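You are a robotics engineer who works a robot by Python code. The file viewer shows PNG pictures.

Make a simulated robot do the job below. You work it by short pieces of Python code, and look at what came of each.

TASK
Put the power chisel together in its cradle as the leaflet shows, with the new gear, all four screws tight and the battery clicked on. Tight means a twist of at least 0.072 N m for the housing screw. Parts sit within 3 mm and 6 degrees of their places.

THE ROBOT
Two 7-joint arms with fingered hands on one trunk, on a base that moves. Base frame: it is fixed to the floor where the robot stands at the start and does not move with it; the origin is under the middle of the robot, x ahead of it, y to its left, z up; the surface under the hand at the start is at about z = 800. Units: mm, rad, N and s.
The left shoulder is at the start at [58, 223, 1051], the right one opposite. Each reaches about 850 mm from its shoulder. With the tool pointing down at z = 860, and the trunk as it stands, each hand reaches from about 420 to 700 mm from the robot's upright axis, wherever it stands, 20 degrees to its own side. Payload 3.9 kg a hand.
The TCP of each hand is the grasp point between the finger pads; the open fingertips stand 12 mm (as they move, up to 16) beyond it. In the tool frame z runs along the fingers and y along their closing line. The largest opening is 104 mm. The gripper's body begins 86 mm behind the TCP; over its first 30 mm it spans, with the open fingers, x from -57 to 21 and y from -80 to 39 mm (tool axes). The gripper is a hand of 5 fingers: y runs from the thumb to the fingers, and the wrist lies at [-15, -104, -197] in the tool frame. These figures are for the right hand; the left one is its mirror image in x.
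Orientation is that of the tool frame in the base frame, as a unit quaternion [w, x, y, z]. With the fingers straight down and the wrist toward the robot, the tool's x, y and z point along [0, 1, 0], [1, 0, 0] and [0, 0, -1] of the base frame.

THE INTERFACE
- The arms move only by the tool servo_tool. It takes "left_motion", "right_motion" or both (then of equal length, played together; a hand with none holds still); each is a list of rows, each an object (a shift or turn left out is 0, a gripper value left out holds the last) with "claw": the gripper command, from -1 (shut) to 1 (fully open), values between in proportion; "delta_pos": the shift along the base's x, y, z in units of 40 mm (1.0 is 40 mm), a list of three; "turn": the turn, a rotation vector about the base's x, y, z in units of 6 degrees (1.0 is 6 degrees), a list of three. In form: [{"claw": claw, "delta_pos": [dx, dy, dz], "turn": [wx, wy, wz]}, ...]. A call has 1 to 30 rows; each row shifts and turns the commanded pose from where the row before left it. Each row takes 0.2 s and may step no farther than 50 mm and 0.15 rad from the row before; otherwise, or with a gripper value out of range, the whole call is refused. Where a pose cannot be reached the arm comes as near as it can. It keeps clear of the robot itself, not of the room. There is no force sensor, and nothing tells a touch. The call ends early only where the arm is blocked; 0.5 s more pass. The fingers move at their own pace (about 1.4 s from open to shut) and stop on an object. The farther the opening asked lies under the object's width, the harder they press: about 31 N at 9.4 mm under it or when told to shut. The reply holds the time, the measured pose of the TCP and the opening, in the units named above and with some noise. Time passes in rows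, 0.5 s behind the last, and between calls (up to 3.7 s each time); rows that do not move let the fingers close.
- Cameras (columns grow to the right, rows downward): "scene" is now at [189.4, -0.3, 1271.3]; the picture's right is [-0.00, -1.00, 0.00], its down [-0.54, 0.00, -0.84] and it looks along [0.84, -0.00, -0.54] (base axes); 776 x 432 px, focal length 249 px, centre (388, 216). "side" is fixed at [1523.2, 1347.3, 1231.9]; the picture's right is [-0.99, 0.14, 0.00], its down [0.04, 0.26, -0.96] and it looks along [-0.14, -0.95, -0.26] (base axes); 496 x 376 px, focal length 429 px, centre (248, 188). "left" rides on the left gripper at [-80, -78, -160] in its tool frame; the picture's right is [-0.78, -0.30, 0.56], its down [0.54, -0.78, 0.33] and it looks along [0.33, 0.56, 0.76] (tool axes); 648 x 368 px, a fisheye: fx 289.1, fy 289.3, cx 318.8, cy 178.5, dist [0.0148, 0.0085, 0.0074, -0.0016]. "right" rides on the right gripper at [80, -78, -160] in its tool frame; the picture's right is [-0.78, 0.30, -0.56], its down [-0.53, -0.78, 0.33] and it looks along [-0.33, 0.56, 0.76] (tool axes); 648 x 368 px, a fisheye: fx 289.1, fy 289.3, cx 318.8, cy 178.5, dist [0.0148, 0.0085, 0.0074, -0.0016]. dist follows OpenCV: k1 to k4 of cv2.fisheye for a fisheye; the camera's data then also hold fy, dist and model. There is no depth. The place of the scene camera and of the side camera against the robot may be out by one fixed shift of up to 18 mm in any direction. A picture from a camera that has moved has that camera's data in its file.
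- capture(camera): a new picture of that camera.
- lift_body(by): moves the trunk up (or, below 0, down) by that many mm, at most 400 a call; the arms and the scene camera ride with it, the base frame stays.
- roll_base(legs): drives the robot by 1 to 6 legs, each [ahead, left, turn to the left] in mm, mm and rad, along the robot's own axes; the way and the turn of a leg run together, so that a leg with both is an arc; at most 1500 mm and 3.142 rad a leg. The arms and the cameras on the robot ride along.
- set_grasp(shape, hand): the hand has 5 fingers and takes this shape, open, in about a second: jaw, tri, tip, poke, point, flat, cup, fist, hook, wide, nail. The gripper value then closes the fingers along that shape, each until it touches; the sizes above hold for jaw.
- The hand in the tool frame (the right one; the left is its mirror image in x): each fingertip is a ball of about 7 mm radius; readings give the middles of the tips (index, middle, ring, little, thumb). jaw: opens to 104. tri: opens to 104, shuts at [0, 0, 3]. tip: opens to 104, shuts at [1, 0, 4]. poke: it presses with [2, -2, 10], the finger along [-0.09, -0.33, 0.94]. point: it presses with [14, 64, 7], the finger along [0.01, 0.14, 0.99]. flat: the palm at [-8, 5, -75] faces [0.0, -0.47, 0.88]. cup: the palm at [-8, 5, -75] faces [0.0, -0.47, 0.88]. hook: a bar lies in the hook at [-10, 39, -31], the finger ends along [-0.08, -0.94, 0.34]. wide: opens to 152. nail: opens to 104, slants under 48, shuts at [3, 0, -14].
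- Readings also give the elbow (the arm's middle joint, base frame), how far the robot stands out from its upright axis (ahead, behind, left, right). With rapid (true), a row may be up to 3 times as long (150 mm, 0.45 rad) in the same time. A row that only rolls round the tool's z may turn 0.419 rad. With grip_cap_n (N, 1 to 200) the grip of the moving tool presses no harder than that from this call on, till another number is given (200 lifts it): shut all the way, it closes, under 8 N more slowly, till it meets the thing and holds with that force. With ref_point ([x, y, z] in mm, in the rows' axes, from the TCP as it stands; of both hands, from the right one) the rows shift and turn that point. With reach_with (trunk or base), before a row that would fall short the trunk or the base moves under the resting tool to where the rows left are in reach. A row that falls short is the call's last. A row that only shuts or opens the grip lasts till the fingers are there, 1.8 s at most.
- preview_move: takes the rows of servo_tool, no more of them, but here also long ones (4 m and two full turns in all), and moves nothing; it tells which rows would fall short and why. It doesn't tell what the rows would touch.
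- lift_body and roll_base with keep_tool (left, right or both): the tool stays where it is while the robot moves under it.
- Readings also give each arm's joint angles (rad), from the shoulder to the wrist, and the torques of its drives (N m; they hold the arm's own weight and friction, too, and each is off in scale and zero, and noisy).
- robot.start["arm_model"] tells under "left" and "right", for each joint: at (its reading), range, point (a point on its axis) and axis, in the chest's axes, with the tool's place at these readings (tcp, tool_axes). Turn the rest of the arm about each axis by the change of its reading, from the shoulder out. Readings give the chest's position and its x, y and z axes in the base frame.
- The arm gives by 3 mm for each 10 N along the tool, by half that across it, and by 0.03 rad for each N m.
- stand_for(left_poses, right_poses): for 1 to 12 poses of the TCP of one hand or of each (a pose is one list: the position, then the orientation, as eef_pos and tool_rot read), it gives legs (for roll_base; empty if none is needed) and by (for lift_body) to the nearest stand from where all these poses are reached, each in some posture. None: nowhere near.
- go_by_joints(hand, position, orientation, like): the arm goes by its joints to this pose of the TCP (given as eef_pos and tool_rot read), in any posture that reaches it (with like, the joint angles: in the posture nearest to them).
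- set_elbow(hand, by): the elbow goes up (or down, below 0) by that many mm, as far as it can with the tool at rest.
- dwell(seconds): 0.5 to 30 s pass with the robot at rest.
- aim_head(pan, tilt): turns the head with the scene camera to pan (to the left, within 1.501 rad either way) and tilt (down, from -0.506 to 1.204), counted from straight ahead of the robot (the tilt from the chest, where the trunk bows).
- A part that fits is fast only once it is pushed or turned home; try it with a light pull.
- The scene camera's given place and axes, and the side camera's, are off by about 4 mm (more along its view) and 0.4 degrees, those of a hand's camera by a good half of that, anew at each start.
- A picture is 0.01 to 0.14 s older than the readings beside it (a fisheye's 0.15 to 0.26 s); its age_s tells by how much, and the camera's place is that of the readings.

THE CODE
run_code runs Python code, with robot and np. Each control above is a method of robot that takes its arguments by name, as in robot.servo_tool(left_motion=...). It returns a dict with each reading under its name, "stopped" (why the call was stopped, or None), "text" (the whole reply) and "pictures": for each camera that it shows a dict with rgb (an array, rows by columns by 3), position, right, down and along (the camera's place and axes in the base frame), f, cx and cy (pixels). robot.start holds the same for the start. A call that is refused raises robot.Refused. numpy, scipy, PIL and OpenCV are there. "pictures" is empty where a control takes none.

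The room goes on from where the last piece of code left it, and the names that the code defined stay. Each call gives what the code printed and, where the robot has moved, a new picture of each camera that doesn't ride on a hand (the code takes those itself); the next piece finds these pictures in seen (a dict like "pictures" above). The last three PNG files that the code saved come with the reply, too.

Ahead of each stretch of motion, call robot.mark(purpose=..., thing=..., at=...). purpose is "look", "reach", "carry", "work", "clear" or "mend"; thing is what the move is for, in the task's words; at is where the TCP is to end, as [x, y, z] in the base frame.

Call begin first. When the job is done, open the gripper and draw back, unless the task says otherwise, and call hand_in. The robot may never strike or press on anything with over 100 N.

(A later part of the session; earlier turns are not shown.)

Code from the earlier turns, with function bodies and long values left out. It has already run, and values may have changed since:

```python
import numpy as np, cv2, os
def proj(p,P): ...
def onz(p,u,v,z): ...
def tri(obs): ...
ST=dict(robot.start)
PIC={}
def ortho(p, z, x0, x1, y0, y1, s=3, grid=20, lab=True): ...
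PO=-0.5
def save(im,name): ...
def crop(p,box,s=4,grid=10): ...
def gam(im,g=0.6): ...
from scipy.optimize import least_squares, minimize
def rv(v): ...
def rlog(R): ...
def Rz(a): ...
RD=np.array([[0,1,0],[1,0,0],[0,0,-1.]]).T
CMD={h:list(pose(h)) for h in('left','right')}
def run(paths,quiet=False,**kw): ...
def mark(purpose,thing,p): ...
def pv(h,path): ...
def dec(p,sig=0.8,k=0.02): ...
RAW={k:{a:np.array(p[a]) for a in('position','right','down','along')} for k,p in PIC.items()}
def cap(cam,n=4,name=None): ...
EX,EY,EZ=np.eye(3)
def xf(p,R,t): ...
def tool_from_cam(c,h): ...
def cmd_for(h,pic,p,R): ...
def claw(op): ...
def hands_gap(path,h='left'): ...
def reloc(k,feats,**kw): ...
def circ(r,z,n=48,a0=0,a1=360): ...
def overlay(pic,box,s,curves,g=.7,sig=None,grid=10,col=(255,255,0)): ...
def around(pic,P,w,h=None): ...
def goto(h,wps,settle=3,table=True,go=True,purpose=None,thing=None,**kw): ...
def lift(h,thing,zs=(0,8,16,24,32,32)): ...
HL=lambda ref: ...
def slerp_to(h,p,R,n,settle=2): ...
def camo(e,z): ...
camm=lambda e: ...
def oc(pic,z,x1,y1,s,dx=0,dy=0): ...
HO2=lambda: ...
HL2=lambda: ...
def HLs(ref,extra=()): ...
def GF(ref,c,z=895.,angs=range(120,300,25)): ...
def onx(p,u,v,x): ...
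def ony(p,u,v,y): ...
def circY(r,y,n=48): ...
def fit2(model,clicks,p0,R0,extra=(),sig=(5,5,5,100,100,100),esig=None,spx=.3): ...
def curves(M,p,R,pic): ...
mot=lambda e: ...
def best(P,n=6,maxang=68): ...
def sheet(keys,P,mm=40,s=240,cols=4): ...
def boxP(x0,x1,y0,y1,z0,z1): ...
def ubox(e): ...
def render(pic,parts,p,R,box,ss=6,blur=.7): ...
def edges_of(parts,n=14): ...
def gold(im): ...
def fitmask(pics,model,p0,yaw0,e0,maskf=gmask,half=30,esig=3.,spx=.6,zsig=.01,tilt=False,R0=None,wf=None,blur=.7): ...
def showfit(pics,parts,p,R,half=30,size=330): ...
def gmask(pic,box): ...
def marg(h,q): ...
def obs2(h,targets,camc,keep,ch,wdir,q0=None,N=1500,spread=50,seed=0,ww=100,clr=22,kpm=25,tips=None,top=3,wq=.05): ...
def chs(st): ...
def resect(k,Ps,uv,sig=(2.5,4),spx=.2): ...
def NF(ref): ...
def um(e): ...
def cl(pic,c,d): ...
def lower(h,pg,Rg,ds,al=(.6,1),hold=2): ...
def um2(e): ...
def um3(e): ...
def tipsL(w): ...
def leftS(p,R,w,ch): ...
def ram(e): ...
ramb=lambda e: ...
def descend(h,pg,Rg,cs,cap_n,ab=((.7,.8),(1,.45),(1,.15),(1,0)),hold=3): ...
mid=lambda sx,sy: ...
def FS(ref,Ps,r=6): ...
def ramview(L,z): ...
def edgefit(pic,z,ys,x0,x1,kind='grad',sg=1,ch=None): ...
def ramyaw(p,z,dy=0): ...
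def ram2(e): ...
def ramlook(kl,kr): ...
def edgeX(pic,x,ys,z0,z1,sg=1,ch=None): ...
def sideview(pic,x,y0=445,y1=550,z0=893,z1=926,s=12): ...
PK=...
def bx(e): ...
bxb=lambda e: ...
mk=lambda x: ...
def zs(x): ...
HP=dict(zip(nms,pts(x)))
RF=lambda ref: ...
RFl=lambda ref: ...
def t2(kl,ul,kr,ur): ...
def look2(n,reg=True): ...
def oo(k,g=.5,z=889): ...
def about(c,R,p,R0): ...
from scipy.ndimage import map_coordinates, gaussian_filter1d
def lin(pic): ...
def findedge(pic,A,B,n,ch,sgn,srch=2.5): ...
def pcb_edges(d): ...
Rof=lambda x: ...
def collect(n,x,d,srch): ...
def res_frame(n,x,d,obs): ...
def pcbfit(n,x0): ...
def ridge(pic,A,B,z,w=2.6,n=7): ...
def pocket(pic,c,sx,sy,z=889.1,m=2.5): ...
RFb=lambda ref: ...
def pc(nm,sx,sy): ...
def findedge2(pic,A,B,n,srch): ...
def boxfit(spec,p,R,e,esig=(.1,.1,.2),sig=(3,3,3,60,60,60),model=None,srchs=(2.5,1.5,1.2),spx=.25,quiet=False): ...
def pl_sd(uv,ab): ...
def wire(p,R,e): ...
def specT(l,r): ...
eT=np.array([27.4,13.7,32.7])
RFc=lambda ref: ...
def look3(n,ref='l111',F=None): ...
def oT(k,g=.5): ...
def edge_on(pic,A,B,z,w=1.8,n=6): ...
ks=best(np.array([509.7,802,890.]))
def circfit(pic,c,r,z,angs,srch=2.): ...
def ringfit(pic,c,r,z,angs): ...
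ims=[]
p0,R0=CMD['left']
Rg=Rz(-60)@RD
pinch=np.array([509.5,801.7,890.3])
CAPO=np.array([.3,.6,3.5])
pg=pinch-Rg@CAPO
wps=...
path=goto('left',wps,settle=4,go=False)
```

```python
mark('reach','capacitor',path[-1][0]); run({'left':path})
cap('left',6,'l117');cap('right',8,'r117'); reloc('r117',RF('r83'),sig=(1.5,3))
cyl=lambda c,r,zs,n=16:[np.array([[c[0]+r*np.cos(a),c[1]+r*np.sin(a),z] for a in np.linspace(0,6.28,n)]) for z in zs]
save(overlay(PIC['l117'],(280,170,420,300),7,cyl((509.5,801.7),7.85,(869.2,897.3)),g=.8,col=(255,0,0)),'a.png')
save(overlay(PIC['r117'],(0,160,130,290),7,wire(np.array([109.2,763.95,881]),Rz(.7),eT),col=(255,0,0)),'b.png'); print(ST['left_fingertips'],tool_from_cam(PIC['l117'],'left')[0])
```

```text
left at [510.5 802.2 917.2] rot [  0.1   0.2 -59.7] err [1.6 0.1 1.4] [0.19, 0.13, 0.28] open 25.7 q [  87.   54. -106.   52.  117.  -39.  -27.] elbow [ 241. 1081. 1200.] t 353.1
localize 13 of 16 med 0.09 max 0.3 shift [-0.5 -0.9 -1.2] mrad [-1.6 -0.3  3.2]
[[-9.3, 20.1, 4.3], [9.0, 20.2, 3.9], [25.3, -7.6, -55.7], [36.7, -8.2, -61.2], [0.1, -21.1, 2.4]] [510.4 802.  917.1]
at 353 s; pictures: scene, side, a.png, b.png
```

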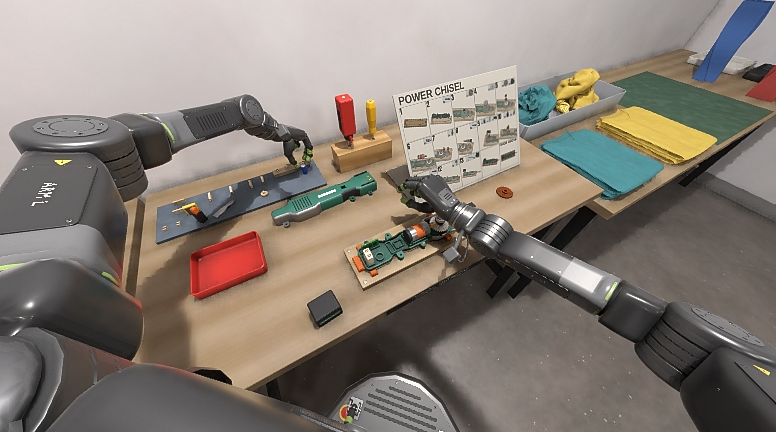

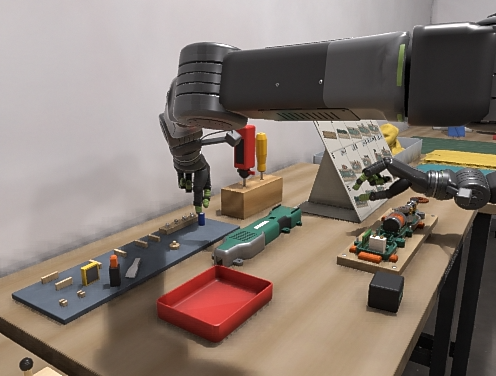

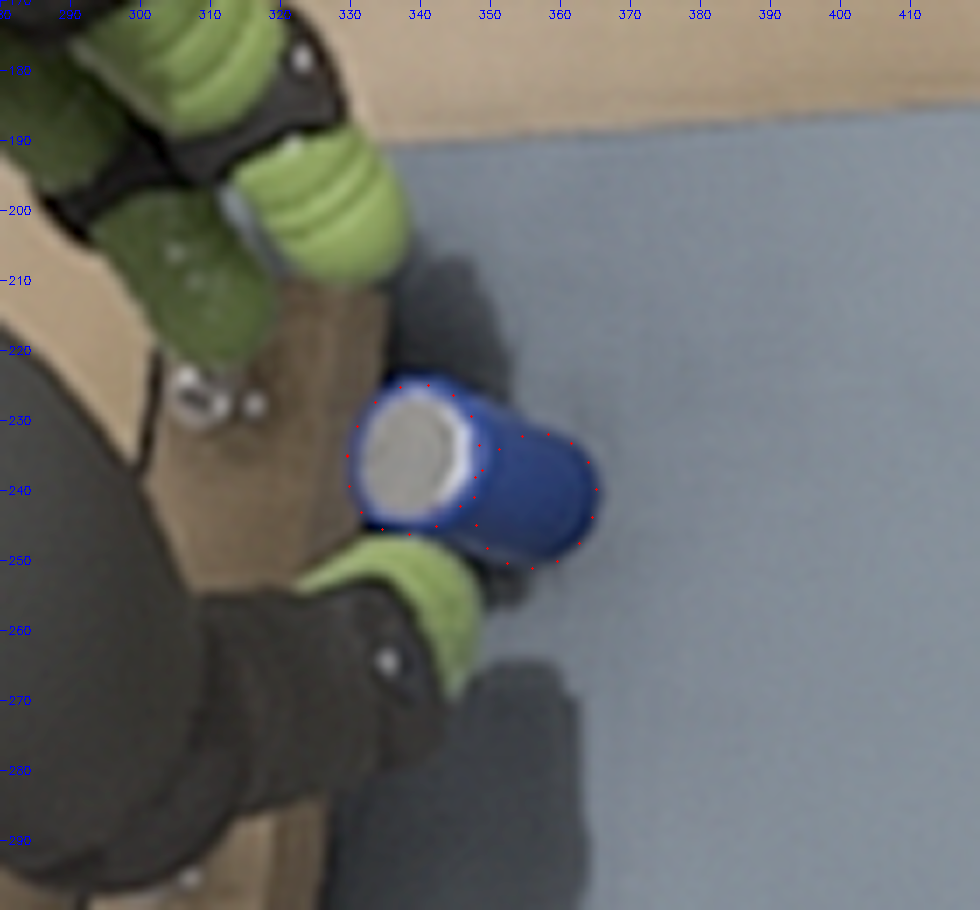

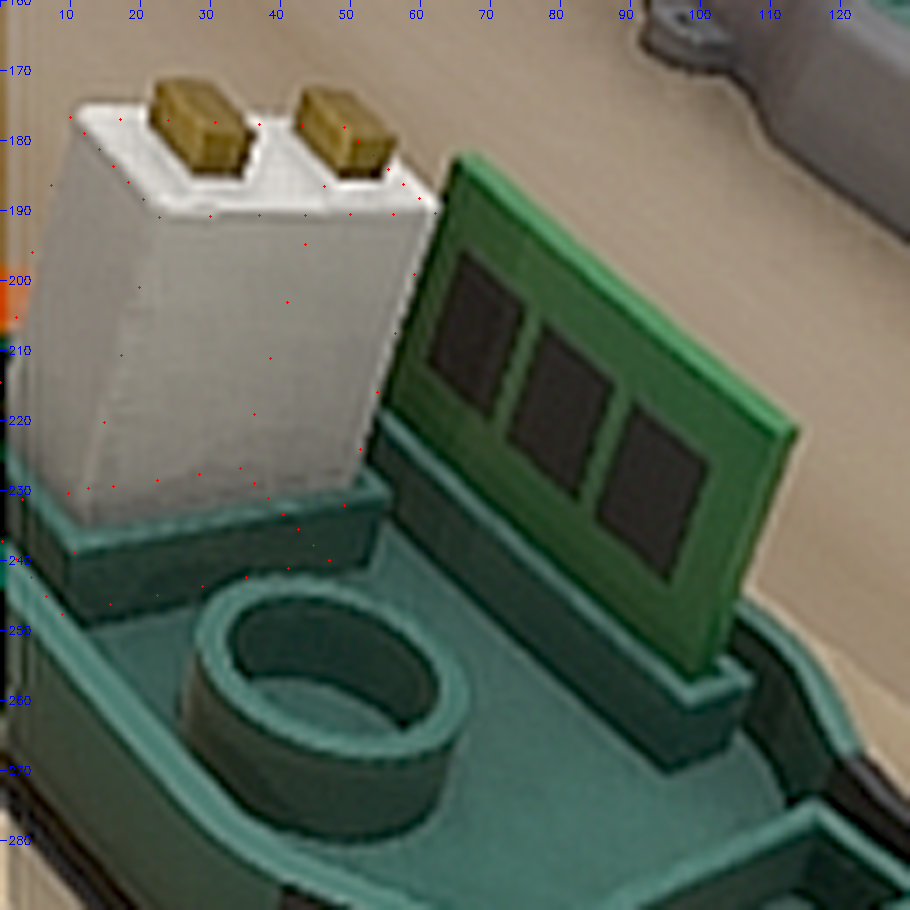

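```python
ct=onz(PIC['l117'],340.2,234.8,897.3); cb=onz(PIC['l117'],356.8,240.8,869.2); print(ct,cb)
Rg=Rz(-70)@RD; want=np.r_[ct[:2],890.6]-Rg@np.array([0.1,.3,3.5])
pg,Rg=cmd_for('left',PIC['l117'],want,Rg); print(want,pg)
mark('reach','capacitor',pg)
descend('left',pg,Rg,(26,25,24,22),10)
cap('left',6,'l118')
lift('left','capacitor',(0,6,14,22,22))
cap('left',6,'l119')
save(np.hstack([gam(crop(dec(PIC[k],1.),(290,180,400,290),6),.8) for k in('l118','l119')]),'a.png')
```

```text
[508.5 801.1 897.3] [509.1 801.1 869.2]
[508.3 801.4 894.1] [506.8 801.4 892.8]
Traceback (most recent call last):
  File "code268", line 5, in <module>
    descend('left',pg,Rg,(26,25,24,22),10)
    ~~~~~~~^^^^^^^^^^^^^^^^^^^^^^^^^^^^^^^
  File "code172", line 5, in descend
    run({h:[(np.r_[p0[:2]+(pg[:2]-p0[:2])*a,pg[2]+(p0[2]-pg[2])*b],Rg,claw(c)) for (a,b),c in zip(ab,cs)]},grip_cap_n=cap_n,quiet=True)
    ~~~^^^^^^^^^^^^^^^^^^^^^^^^^^^^^^^^^^^^^^^^^^^^^^^^^^^^^^^^^^^^^^^^^^^^^^^^^^^^^^^^^^^^^^^^^^^^^^^^^^^^^^^^^^^^^^^^^^^^^^^^^^^^^^^^
  File "code14", line 46, in run
    r=upd(robot.servo_tool(**args,**kw))
          ~~~~~~~~~~~~~~~~^^^^^^^^^^^^^
Refused: row 1 steps farther than a row can; nothing moved
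at 353 s; pictures: scene, side
```

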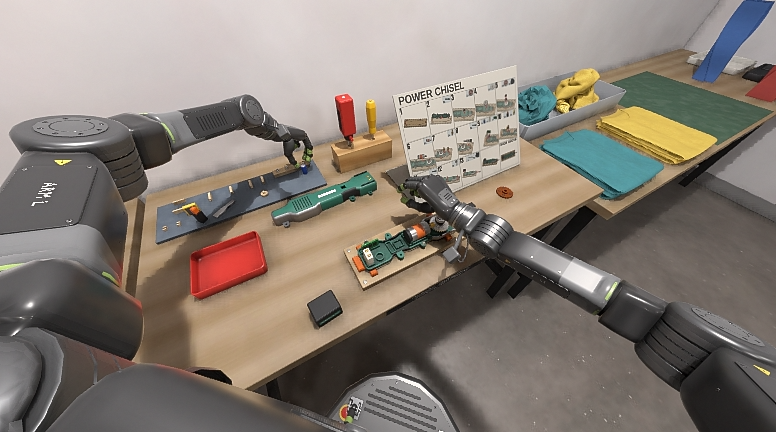

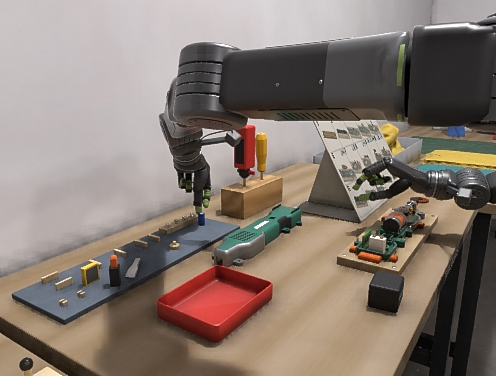

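```python
def descend(h,pg,Rg,cs,cap_n,ab=((.6,.8),(1,.45),(1,.15),(1,0)),hold=3):
    p0,R0=CMD[h][0].copy(),CMD[h][1].copy(); w=rlog(Rg@R0.T)
    run({h:[(np.r_[p0[:2]+(pg[:2]-p0[:2])*a,pg[2]+(p0[2]-pg[2])*b],rv(w*a)@R0,claw(c)) for (a,b),c in zip(ab,cs)]},grip_cap_n=cap_n,quiet=True)
    run({h:[(pg,Rg,-1)]*hold}); print(ST[h+'_fingertips'])
pg[0]+=.5
descend('left',pg,Rg,(26,25,24,22),10)
cap('left',6,'l118')
lift('left','capacitor',(0,6,14,22,22))
cap('left',6,'l119')
save(np.hstack([gam(crop(dec(PIC[k],1.),(290,180,400,290),6),.8) for k in('l118','l119')]),'a.png')
```

```text
left at [508.  802.4 892.6] rot [ -0.2  -0.2 -70. ] err [ 0.7  1.  -0.2] [-0.15, 0.04, 0.19] open 8.9 q [ 80.  51. -98.  43. 125. -45. -48.] elbow [ 237. 1064. 1170.] t 355.7
[[-10.0, 10.5, 4.1], [7.6, 12.1, 4.1], [24.0, -6.8, -61.1], [35.5, -8.4, -65.6], [0.5, -12.0, 2.9]]
left at [507.4 802.5 915.9] rot [ -0.1  -0.2 -70. ] err [0.1 1.  1.1] [-0.09, -0.06, 0.19] open 8.4 q [  85.   52. -103.   45.  126.  -46.  -46.] elbow [ 243. 1069. 1184.] t 357.0
[[-10.0, 10.5, 4.1], [8.5, 12.0, 4.2], [24.8, -5.7, -65.4], [37.1, -5.9, -69.8], [-1.0, -11.9, 3.4]]
at 357 s; pictures: scene, side, a.png
```

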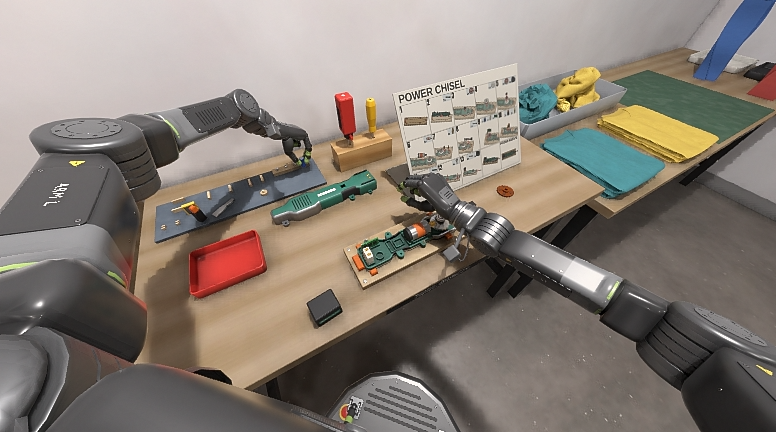

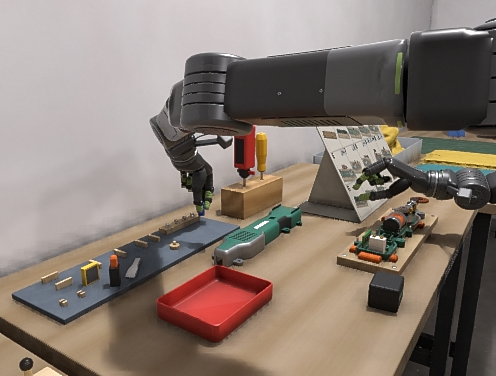

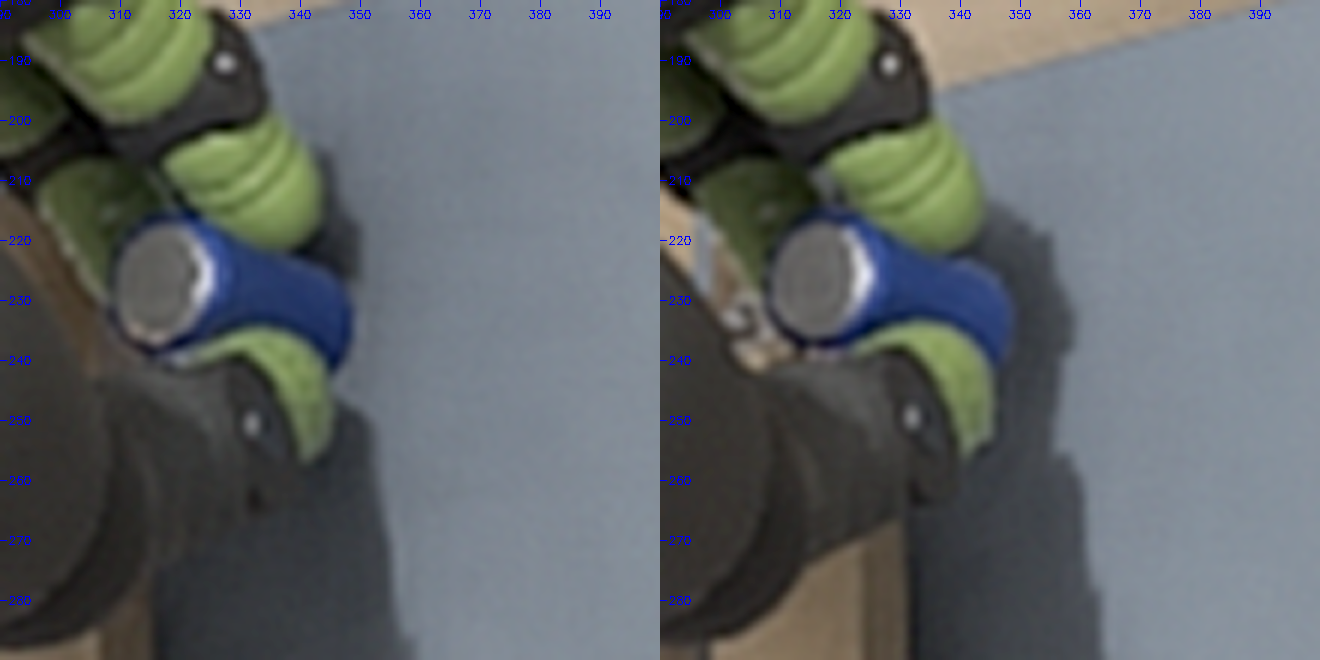

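```python
p0,R0=CMD['left']; Rpl=Rz(-33)@RD
ppl=np.array([104.3,737.0,916.3])
wps=[(p0+[-25,0,36],R0,-1),(ppl+[30,3,40],Rpl,-1),(ppl+[0,0,34],Rpl,-1),(ppl,Rpl,-1)]
path=goto('left',wps,settle=5,go=False); print(hands_gap(path,'left')); print([p[0].round(0).tolist() for p in path[-12:-4]])
mark('carry','capacitor',ppl); run({'left':path})
cap('left',6,'l120');cap('right',8,'r120'); reloc('r120',RF('r83'),sig=(1.5,3)); reloc('l120',RFl('l87'),sig=(1.5,3))
save(overlay(PIC['l120'],(290,150,440,290),7,[np.array(list(HP.values()))],col=(255,0,0),g=.7),'a.png')
save(overlay(PIC['r120'],(0,170,110,290),9,[],g=.6),'b.png'); print(ST['left_fingertips'],tool_from_cam(PIC['l120'],'left')[0])
```

```text
left 20 rows; ik err 0.1 q [  98.   37. -120.  133.   41.  -83.  119.] {'cradle': (12.0, 4, 14), 'lid': (40.0, 0, 3), 'works': (43.0, 1, 14), 'table': (44.0, 4, 14)}
66
[[247.0, 760.0, 955.0], [213.0, 754.0, 955.0], [179.0, 748.0, 956.0], [146.0, 742.0, 955.0], [116.0, 738.0, 948.0], [104.0, 737.0, 928.0], [104.0, 737.0, 916.0], [104.0, 737.0, 916.0]]
left at [106.4 737.2 916.9] rot [  0.3   0.  -33.2] err [2.1 0.2 0.6] [0.25, -0.06, -0.2] open 6.8 q [  95.   39. -118.  133.   40.  -85.  117.] elbow [ 237.  995. 1227.] t 361.1
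localize 10 of 16 med 0.11 max 0.98 shift [-0.3 -1.  -1.1] mrad [-0.   0.7  2.7]
localize 7 of 16 med 0.87 max 2.28 shift [ 0.3 -0.6  0.3] mrad [-0.9 -0.   0.1]
[[-9.6, 8.5, 4.1], [8.9, 11.2, 4.1], [24.8, -5.7, -65.4], [37.1, -5.9, -69.8], [-1.0, -11.9, 3.4]] [106.2 737.1 917.9]
at 361 s; pictures: scene, side, a.png, b.png
```

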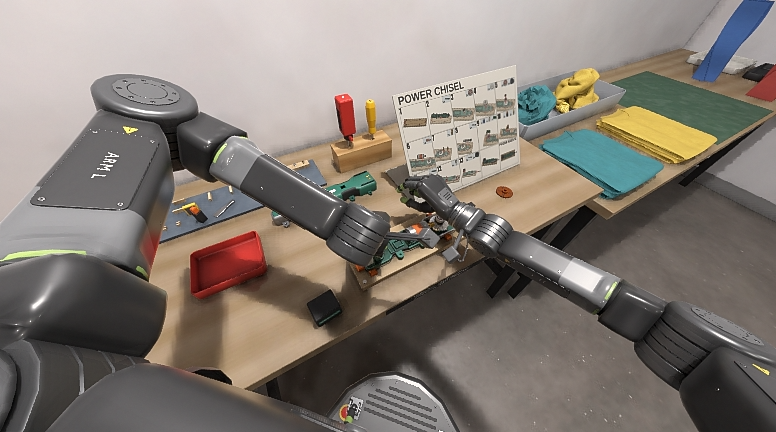

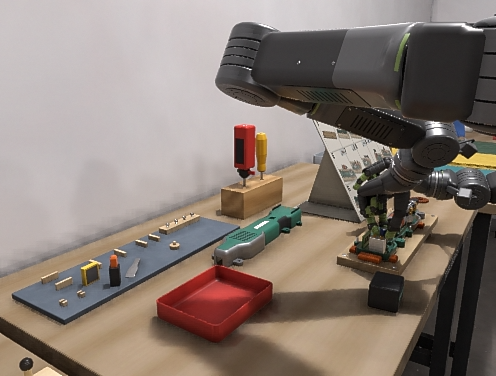

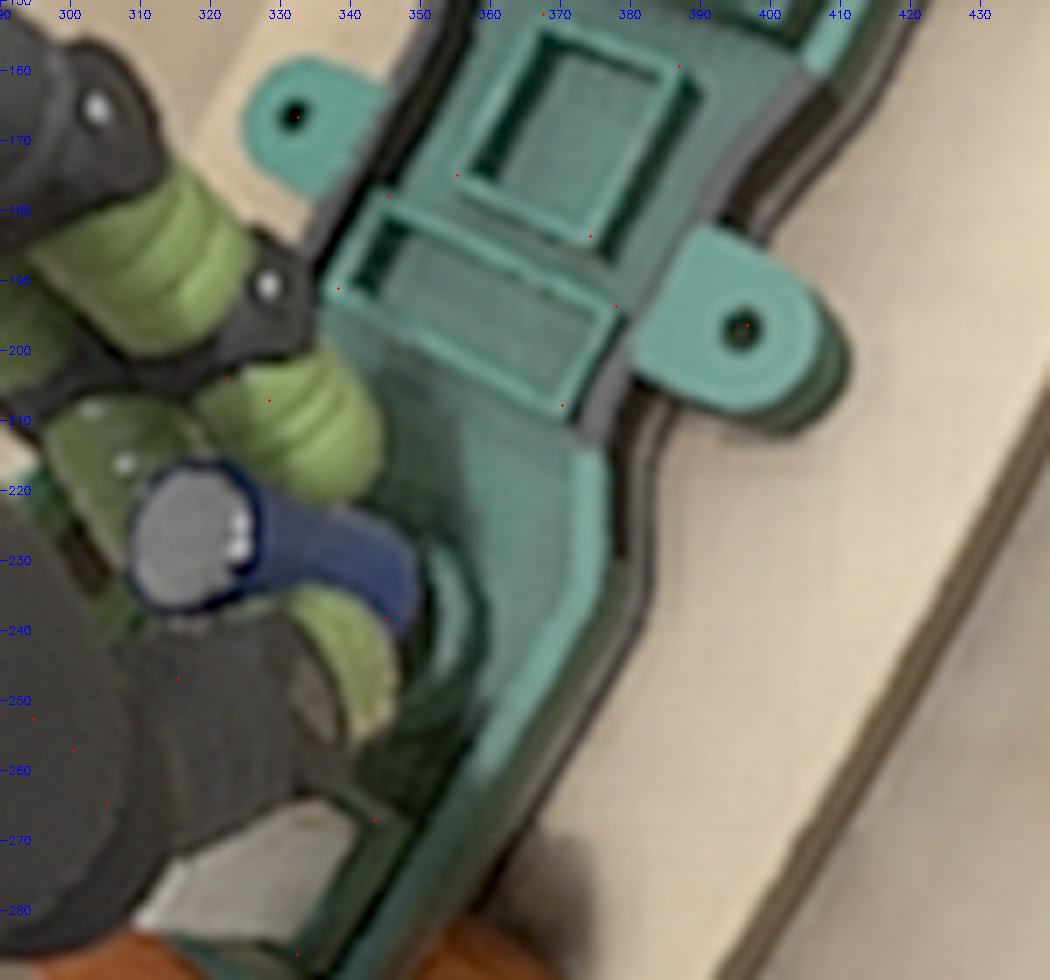

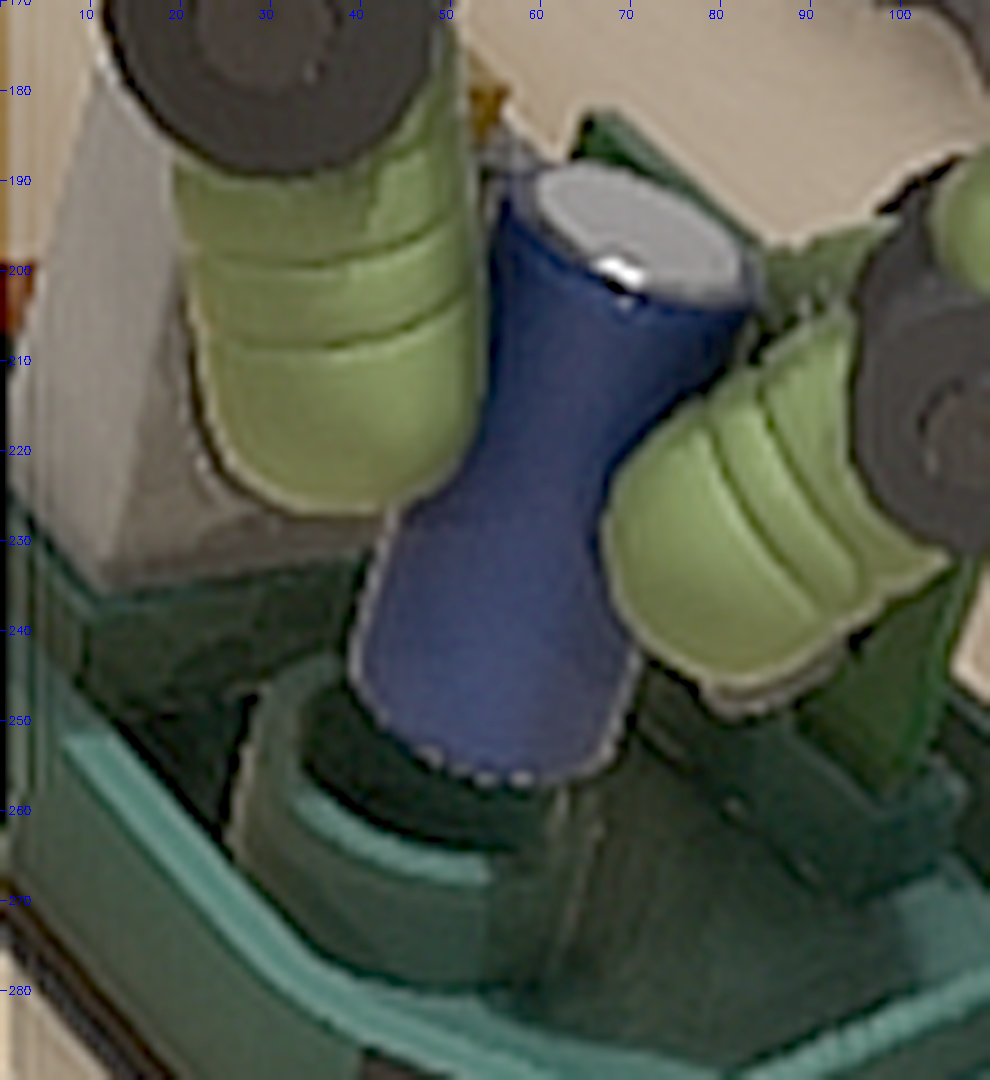

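```python
def blob(pic,P,r=3.2):
    s=np.arange(-r,r+.01,.15); c=np.array(P,float)
    for _ in range(3):
        X,Y=np.meshgrid(s,s); uv=proj(pic,np.stack([c[0]+X,c[1]+Y,np.full_like(X,c[2])],-1))+PO
        im=lin(pic); g=np.stack([map_coordinates(im[...,j],[uv[...,1],uv[...,0]],order=1) for j in range(3)],-1); m=X**2+Y**2<r*r
        bg=np.median(g[m&(X**2+Y**2>(r-.7)**2)],0); dd=np.linalg.norm(g-bg,axis=-1); w=np.clip(dd/np.percentile(dd[m],90)-.25,0,.45)*m; c[:2]+=[(w*X).sum()/w.sum(),(w*Y).sum()/w.sum()]
    return c
def regwalls(k,walls,holes=('hn','hf'),sig=(1.5,3),ring=()):
    for it in range(2):
        pic=PIC[k]; obs=[]
        for a,b,f0,f1 in walls:
            A,B=HP[a],HP[b]; o=ridge(pic,(A+f0*(B-A))[:2],(A+f1*(B-A))[:2],889.1,w=2.3,n=max(3,int(np.linalg.norm(B-A)*(f1-f0)/3))); o=o[(o[:,2]>1.1)&(o[:,2]<2.6)]
            if len(o): obs.append((A,B,proj(pic,np.c_[o[:,:2],np.full(len(o),889.1)])))
        hs=[(HP[h],proj(pic,blob(pic,HP[h]))) for h in holes]
        c0=pic['position']; mk=lambda x:xf(pic,rv(x[3:]/1000),c0+x[:3]-rv(x[3:]/1000)@c0); sg=np.r_[np.ones(3)*sig[0],np.ones(3)*sig[1]]
        def f(x):
            q=mk(x); return np.r_[np.concatenate([pl_sd(uv,proj(q,np.array([A,B]))) for A,B,uv in obs]+[2*(proj(q,P)-uv) for P,uv in hs])/.25,x/sg]
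        o=least_squares(f,np.zeros(6),loss='soft_l1'); q=mk(o.x); PIC[k].update({a:q[a] for a in('position','right','down','along')}); RAW.pop(k,None)
    print('regwalls',k,sum(len(u[2]) for u in obs),'rms',(o.fun[:-6]*.25).std().round(2),'last',o.x.round(1))
WF=[('fil_nf','fil_ff',.1,.9),('fil_nr','fil_fr',.1,.9),('fil_nf','fil_nr',.25,.75),('fil_ff','fil_fr',.25,.75)]
WS=[('sw_nf','sw_ff',.15,.85),('sw_nr','sw_fr',.15,.85),('sw_nf','sw_nr',.15,.85),('sw_ff','sw_fr',.15,.85)]
for k in('r83','l87','l107'): print(k,blob(PIC[k],HP['hn']).round(2).tolist(),blob(PIC[k],HP['hf']).round(2).tolist())
regwalls('l120',WF+WS)
def cylfit(spec,p,ax,r=7.85,H=28.1,srchs=(2.5,1.5,1.2),rs=.1):
    """spec: {pic:[('sil',side,l0,l1) or ('arc',height fraction,radius,a0,a1)]}"""
    x=np.r_[p,ax[:2]/ax[2]*1000,r,H]; x0=x.copy()
    def curves(x,k,it,n):
        a=np.r_[x[3:5]/1000,1]; a/=np.linalg.norm(a); c=x[:3]; pic=PIC[k]
        if it[0]=='sil':
            v=c+a*x[6]/2-pic['position']; v-=a*(v@a); D=np.linalg.norm(v); v/=D; w=np.cross(a,v); sn=x[5]/D
            off=x[5]*(it[1]*w*np.sqrt(1-sn*sn)-v*sn); return c+off+np.linspace(it[2],it[3],n)[:,None]*a
        e1=np.cross(EY,a); e1/=np.linalg.norm(e1); e2=np.cross(a,e1); t=np.radians(np.linspace(it[3],it[4],n))[:,None]
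        return c+a*x[6]*it[1]+(x[5]+it[2])*(np.cos(t)*e1+np.sin(t)*e2)
    for s in srchs:
        obs=[]
        for k,its in spec.items():
            for it in its:
                C=curves(x,k,it,9); pts=[]
                for i in range(9):
                    d=(C[min(i+1,8)]-C[max(i-1,0)]); d=d/np.linalg.norm(d)*.3; pts.append(findedge2(PIC[k],C[i]-d,C[i]+d,2,s).mean(0))
                obs.append((k,it,np.array(pts)))
        def f(x,raw=False):
            r=[]
            for k,it,uv in obs:
                C=proj(PIC[k],curves(x,k,it,9)); T=np.gradient(C,axis=0); T/=np.linalg.norm(T,axis=1,keepdims=True); r.append((uv-C)[:,0]*T[:,1]-(uv-C)[:,1]*T[:,0])
            return r if raw else np.r_[np.concatenate(r)/.3,(x-x0)/np.array([3,3,3,80,80,rs,.3])]
        o=least_squares(f,x,loss='soft_l1'); x=o.x
    a=np.r_[x[3:5]/1000,1]; a/=np.linalg.norm(a); sd=np.sqrt(np.diag(np.linalg.inv(o.jac.T@o.jac)))
    print('cyl',x[:3].round(2).tolist(),'lean',np.degrees(x[3:5]/1000).round(1).tolist(),'r,H',x[5:].round(2).tolist(),'sd',sd[:3].round(2).tolist(),'res',[round(float(r.mean()),1) for r in f(x,True)])
    return x[:3],a,{k:[curves(x,k,it,9) for it in its] for k,its in spec.items()}
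def specC(l,r): return {r:[('sil',1,1.5,9),('sil',-1,1.5,7),('arc',0,0,150,290),('arc',1,-1.2,-60,130)],l:[('arc',0,0,190,290),('arc',1,-1.2,0,330)]}
t=tri([(PIC['l120'],317,227),(PIC['r120'],71,195.8)]); print(t)
pC,aC,cv=cylfit(specC('l120','r120'),np.r_[t[0][:2],t[0][2]-28.3],EZ,rs=.3)
save(np.hstack([overlay(PIC['l120'],(295,200,375,280),8,cv['l120'],col=(255,0,0)),overlay(PIC['r120'],(20,180,100,272),7,cv['r120'],col=(255,0,0))[:640]]),'a.png')
```

```text
r83 [83.87, 692.04, 891.0] [147.86, 692.86, 891.0]
l87 [84.21, 692.8, 891.0] [147.67, 692.84, 891.0]
l107 [84.34, 692.63, 891.0] [147.98, 692.89, 891.0]
regwalls l120 38 rms 0.15 last [ 0.  -0.3 -0.1  0.7 -0.1  1.3]
(array([107.1, 735.2, 923.8]), [array([-0.3, -0.5]), array([-0.7,  0.1])])
cyl [106.38, 734.89, 895.17] lean [0.8, 0.5] r,H [7.72, 28.83] sd [0.17, 0.15, 0.16] res [0.2, -0.2, -0.1, 0.2, 0.0, 0.7]
at 361 s; pictures: a.png
```

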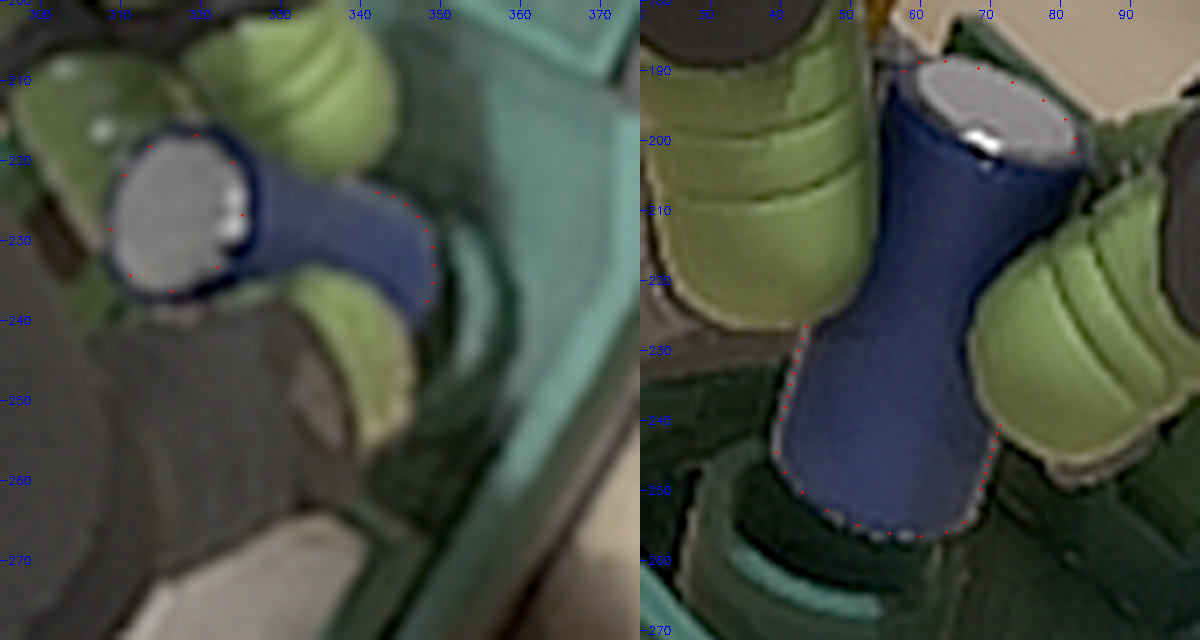

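```python
p0,R0=CMD['left']; g=p0+np.array([105.55,737.15,890.7])-pC
mark('carry','capacitor',g-[0,0,9.7])
run({'left':[(np.r_[p0[:2]+(g-p0)[:2]*a,p0[2]+(g-p0)[2]*b],R0,-1) for a,b in((.7,.1),(1,.35),(1,.7),(1,1),(1,1))]})
def look4(n,walls,holes=('hn','hf')):
    cap('left',6,'l%d'%n);cap('right',8,'r%d'%n)
    reloc('r%d'%n,RF('r83'),sig=(1.5,3)); regwalls('l%d'%n,walls,holes)
    print('tool',tool_from_cam(PIC['l%d'%n],'left')[0].round(2).tolist(),'cmd',CMD['left'][0].round(2).tolist(),ST['left_fingertips'])
look4(121,WF+WS)
pC,aC,cv=cylfit(specC('l121','r121'),np.array([105.55,737.15,890.7]),aC,r=7.75,H=28.8)
def oC(k,g=.5): return gam(ortho(dec(PIC[k],.8 if k[0]=='r' else 1.),889.1,92,120,723,751,s=20,grid=5),g)
save(np.hstack([oC('l121'),oC('r121')]),'a.png')
```

```text
left at [103.6 740.4 912.3] rot [  0.3   0.  -33.2] err [0.1 1.1 0.5] [0.25, -0.06, -0.2] open 6.7 q [  94.   38. -118.  133.   39.  -85.  118.] elbow [ 236.  993. 1220.] t 362.3
localize 9 of 16 med 0.07 max 0.23 shift [-0.2 -0.9 -1.3] mrad [-0.7 -0.1  2.7]
regwalls l121 38 rms 0.18 last [ 0.1 -0.4 -0.2  0.7 -0.1  1.6]
tool [104.7, 738.95, 912.78] cmd [103.47, 739.26, 911.83] [[-9.6, 8.5, 4.1], [8.9, 11.2, 4.1], [24.8, -5.7, -65.4], [37.1, -5.9, -69.8], [-1.0, -11.9, 3.4]]
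cyl [102.7, 735.96, 892.49] lean [4.6, 2.8] r,H [7.63, 27.89] sd [0.16, 0.13, 0.15] res [-0.3, 0.1, 0.0, 0.2, 0.2, 0.3]
at 362 s; pictures: scene, side, a.png
```

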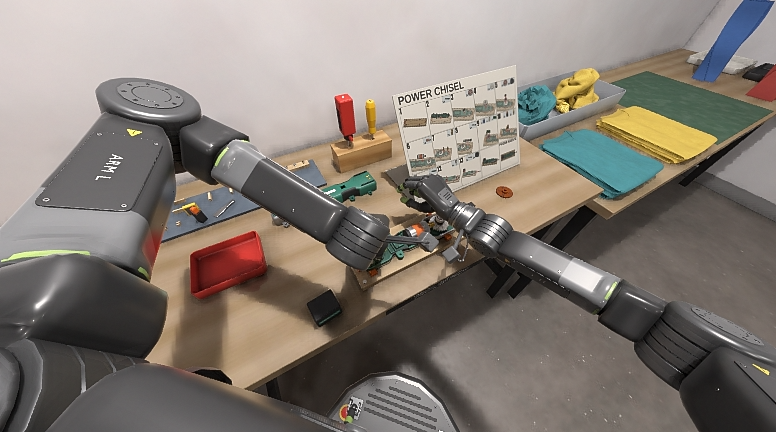

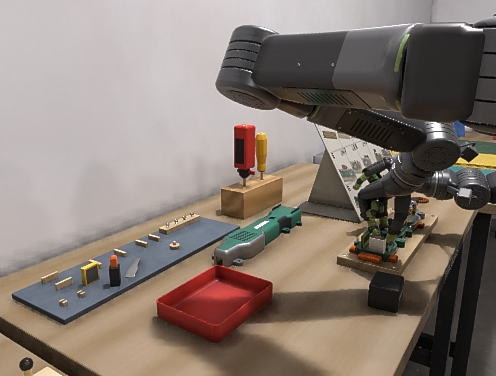

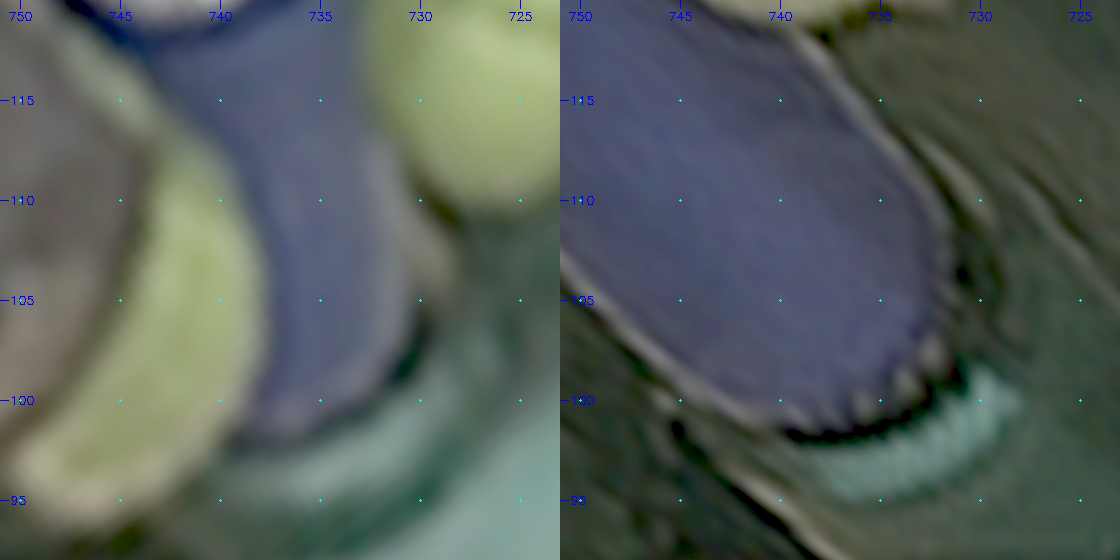

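```python
def specC(l,r): return {r:[('sil',1,2.5,9),('sil',-1,2.5,7),('arc',0,0,170,260),('arc',1,-1.2,-60,130)],l:[('arc',0,0,195,250),('arc',1,-1.2,0,330)]}
pC0,aC0,cv0=cylfit(specC('l120','r120'),np.array([106.38,734.89,895.17]),EZ,r=7.75,H=28.8,srchs=(1.2,1.2))
pC,aC,cv=cylfit(specC('l121','r121'),np.array([104.9,736.75,890.05]),aC0,r=7.75,H=28.8,srchs=(1.2,1.2))
save(np.vstack([np.hstack([overlay(PIC['l12%d'%i],(300,205,370,265),9,c['l12%d'%i],col=(255,0,0)),overlay(PIC['r12%d'%i],(20,180,110,270),6,c['r12%d'%i],col=(255,0,0))]) for i,c in((0,cv0),(1,cv))]),'a.png')
```

```text
cyl [106.46, 734.85, 895.1] lean [0.5, 0.5] r,H [7.68, 28.96] sd [0.16, 0.15, 0.15] res [0.4, -0.1, -0.0, 0.2, 0.0, 0.7]
cyl [104.15, 737.19, 889.31] lean [2.3, 0.7] r,H [7.83, 30.32] sd [0.17, 0.16, 0.2] res [0.3, -0.0, -0.2, 0.3, 0.1, 0.6]
at 362 s; pictures: a.png
```

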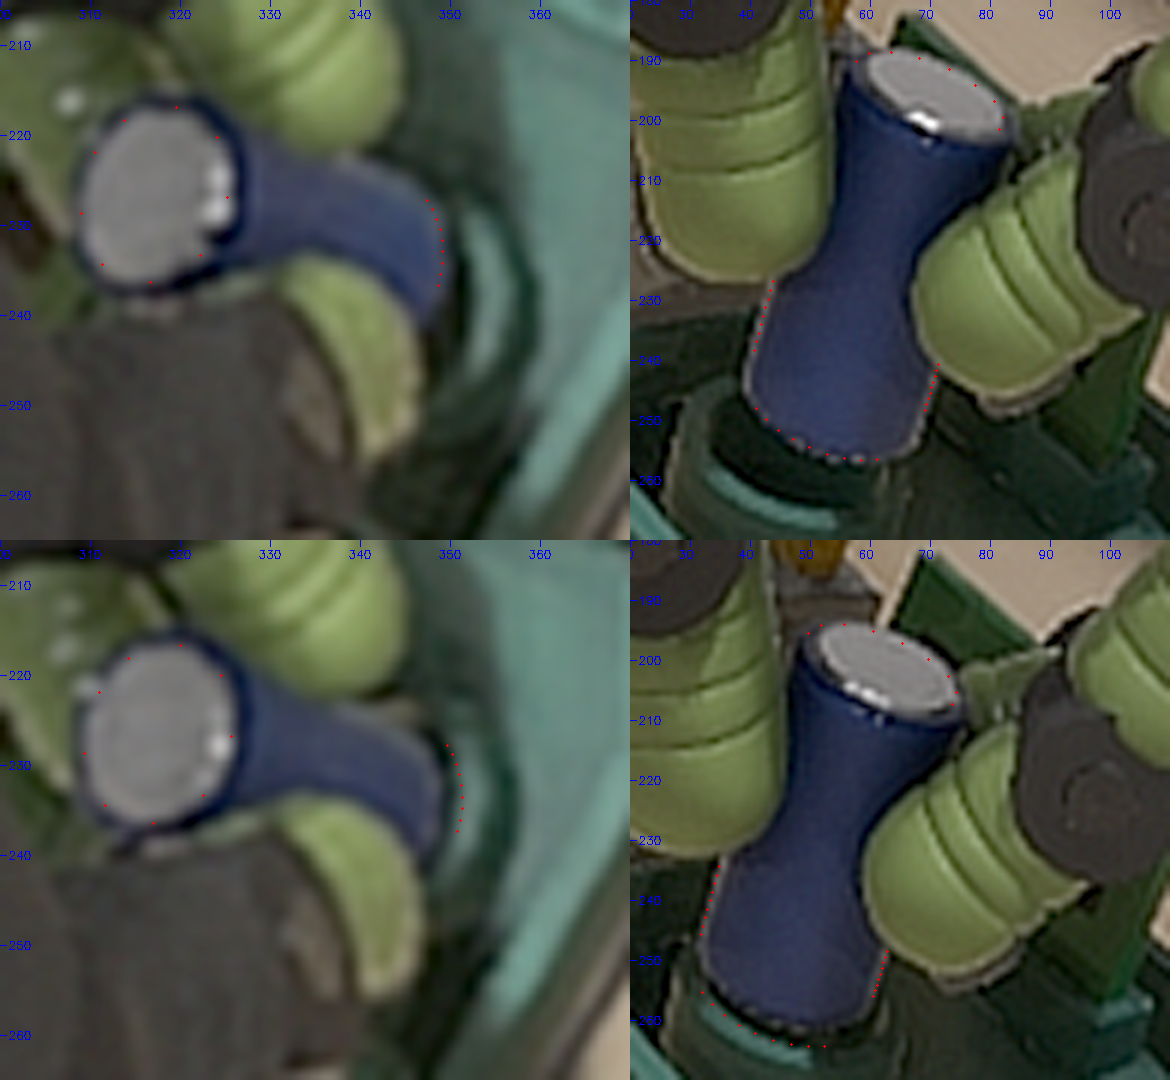

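```python
def specC2(l,r): return {r:[('sil',1,2.5,9),('sil',-1,2.5,7),('arc',1,-1.2,100,300)],l:[('arc',1,-1.2,0,330)]}
for n,p in((120,(106.4,734.9,895.1)),(121,(104.9,736.75,890.05))):
    cylfit(specC2('l%d'%n,'r%d'%n),np.array(p),aC0,r=7.75,H=28.9,srchs=(1.2,1.2)); print(tool_from_cam(PIC['l%d'%n],'left')[0].round(2))
print(ringfit(PIC['r121'],(105.5,737.1),9.3,889.1,range(185,235,7)), ringfit(PIC['l121'],(105.5,737.1),9.3,889.1,range(185,245,7)))
for k in('r121','l121','r120','l120'):
    o=[]
    for a in np.radians([195,210,225]):
        n=np.array([np.cos(a),np.sin(a)]); t=np.array([-n[1],n[0]]); P=np.array([105.55,737.2])+9.3*n; r_=ridge(PIC[k],P-.2*t,P+.2*t,889.1,w=2.2,n=2).mean(0); o.append((round(float((r_[:2]-P)@n),2),round(float(r_[2]),1)))
    print(k,o)
```

```text
cyl [103.46, 732.3, 895.38] lean [7.4, 5.5] r,H [7.77, 28.9] sd [0.43, 0.4, 0.35] res [-0.0, -0.1, 0.3, 0.4]
[106.2 736.4 916.8]
cyl [102.59, 735.82, 890.55] lean [5.9, 3.4] r,H [7.76, 28.9] sd [0.37, 0.36, 0.34] res [0.0, -0.0, 0.5, 0.3]
[104.7 739.  912.8]
(array([105.3, 736.7,   9. ]), 0.01, np.float64(1.949999999999993)) (array([106.3, 737.6,  10.4]), 0.04, np.float64(2.0999999999999925))
r121 [(0.03, 1.9), (0.1, 1.9), (0.2, 1.9)]
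l121 [(0.3, 2.0), (0.34, 2.2), (0.26, 2.1)]
r120 [(-0.04, 2.0), (0.04, 1.9), (0.14, 1.9)]
l120 [(0.31, 2.1), (0.34, 2.3), (0.26, 2.2)]
at 362 s; pictures: none, as the robot has not moved
```

```python
import matplotlib
def prof(k,c,dirv,along,s0=-11,s1=11,z=889.1):
    pic=PIC[k]; pv_=np.array([dirv[1],-dirv[0]]); s=np.arange(s0,s1,.05); Q=np.c_[np.array(c)+along*dirv+s[:,None]*pv_,np.full(len(s),z)]; uv=proj(pic,Q)+PO; im=lin(pic)
    return s,np.stack([map_coordinates(im[...,j],[uv[:,1],uv[:,0]],order=3) for j in range(3)],-1)
for k,c,z0 in(('r120',(106.42,734.87),895.1),('r121',(105.5,737.05),891.)):
    dv=np.array(c)-PIC[k]['position'][:2]; dv/=np.linalg.norm(dv); o=[]
    for z in(2,3.5,5,6.5):
        vs=[prof(k,c,dv,a,z=z0+z)[1] for a in(-.6,0,.6)]; s=prof(k,c,dv,0)[0]; v=np.mean(vs,0); b=v[:,2]-v[:,1]; b=b/np.median(b[abs(s)<5.5]); 
        L=s[(s<0)&(b>.5)&(s>-9.5)].min(); Rr=s[(s>0)&(b>.5)&(s<9.5)].max(); o.append((round(float(L+Rr)/2,2),round(float(Rr-L),2)))
    print(k,dv.round(2),o)
save(np.hstack([overlay(PIC['r%d'%n],(25,225,80,275),11,cyl(c,7.85,(z,),40),col=(255,0,0)) for n,c,z in((120,(106.42,734.87),895.1),(121,(104.92,737.47),891.1))]),'a.png')
```

```text
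Traceback (most recent call last):
  File "code275", line 1, in <module>
    import matplotlib
ModuleNotFoundError: No module named 'matplotlib'
at 362 s; pictures: none, as the robot has not moved
```

```python
def prof(k,c,dirv,along,s0=-11,s1=11,z=889.1):
    pic=PIC[k]; pv_=np.array([dirv[1],-dirv[0]]); s=np.arange(s0,s1,.05); Q=np.c_[np.array(c)+along*dirv+s[:,None]*pv_,np.full(len(s),z)]; uv=proj(pic,Q)+PO; im=lin(pic)
    return s,np.stack([map_coordinates(im[...,j],[uv[:,1],uv[:,0]],order=3) for j in range(3)],-1)
for k,c,z0 in(('r120',(106.42,734.87),895.1),('r121',(105.5,737.05),891.)):
    dv=np.array(c)-PIC[k]['position'][:2]; dv/=np.linalg.norm(dv); o=[]
    for z in(2,3.5,5,6.5):
        vs=[prof(k,c,dv,a,z=z0+z)[1] for a in(-.6,0,.6)]; s=prof(k,c,dv,0)[0]; v=np.mean(vs,0); b=v[:,2]-v[:,1]; b=b/np.median(b[abs(s)<5.5]); 
        L=s[(s<0)&(b>.5)&(s>-9.5)].min(); Rr=s[(s>0)&(b>.5)&(s<9.5)].max(); o.append((round(float(L+Rr)/2,2),round(float(Rr-L),2)))
    print(k,dv.round(2),o)
save(np.hstack([overlay(PIC['r%d'%n],(25,225,80,275),11,cyl(c,7.85,(z,),40),col=(255,0,0)) for n,c,z in((120,(106.42,734.87),895.1),(121,(104.92,737.47),891.1))]),'a.png')
```

```text
r120 [0.7 0.7] [(-0.57, 11.75), (-0.95, 10.7), (-0.9, 10.3), (-0.65, 9.9)]
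r121 [0.7 0.7] [(-1.8, 11.2), (-2.12, 11.15), (-1.97, 10.25), (-1.7, 9.3)]
at 362 s; pictures: a.png
```

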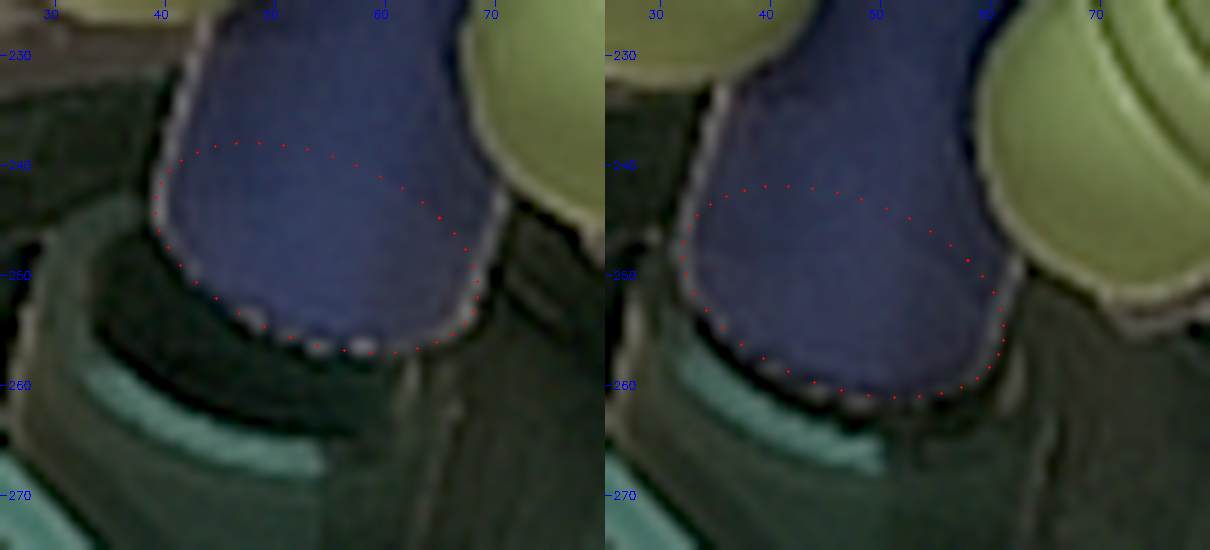

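```python
p0,R0=CMD['left']; dl=np.array([.7,-.5,0])
run({'left':[(p0+dl+[0,0,z],R0,-1) for z in(-.2,-.8,-1.6,-2.6,-3.6,-4.4)]})
look4(122,WF+WS)
save(np.hstack([oC('l122'),oC('r122')]),'a.png')
save(np.hstack([overlay(PIC['l122'],(300,205,370,265),9,[]),overlay(PIC['r122'],(20,190,110,280),6,[])]),'b.png')
```

```text
left at [103.4 739.1 908.4] rot [  0.2  -0.1 -33.1] err [-0.8  0.3  1. ] [0.17, -0.15, -0.08] open 6.9 q [  93.   38. -118.  133.   38.  -85.  118.] elbow [ 236.  992. 1216.] t 363.8
localize 9 of 16 med 0.09 max 0.32 shift [-0.7 -1.6 -1.6] mrad [-0.3 -1.4  2.9]
regwalls l122 38 rms 0.16 last [-0.  -0.3 -0.3  0.8 -0.1  1.5]
tool [104.52, 738.11, 908.57] cmd [104.17, 738.76, 907.43] [[-9.6, 8.5, 4.1], [8.9, 11.2, 4.1], [24.8, -5.7, -65.4], [37.1, -5.9, -69.8], [0.2, -12.3, 2.7]]
at 364 s; pictures: scene, side, a.png, b.png
```

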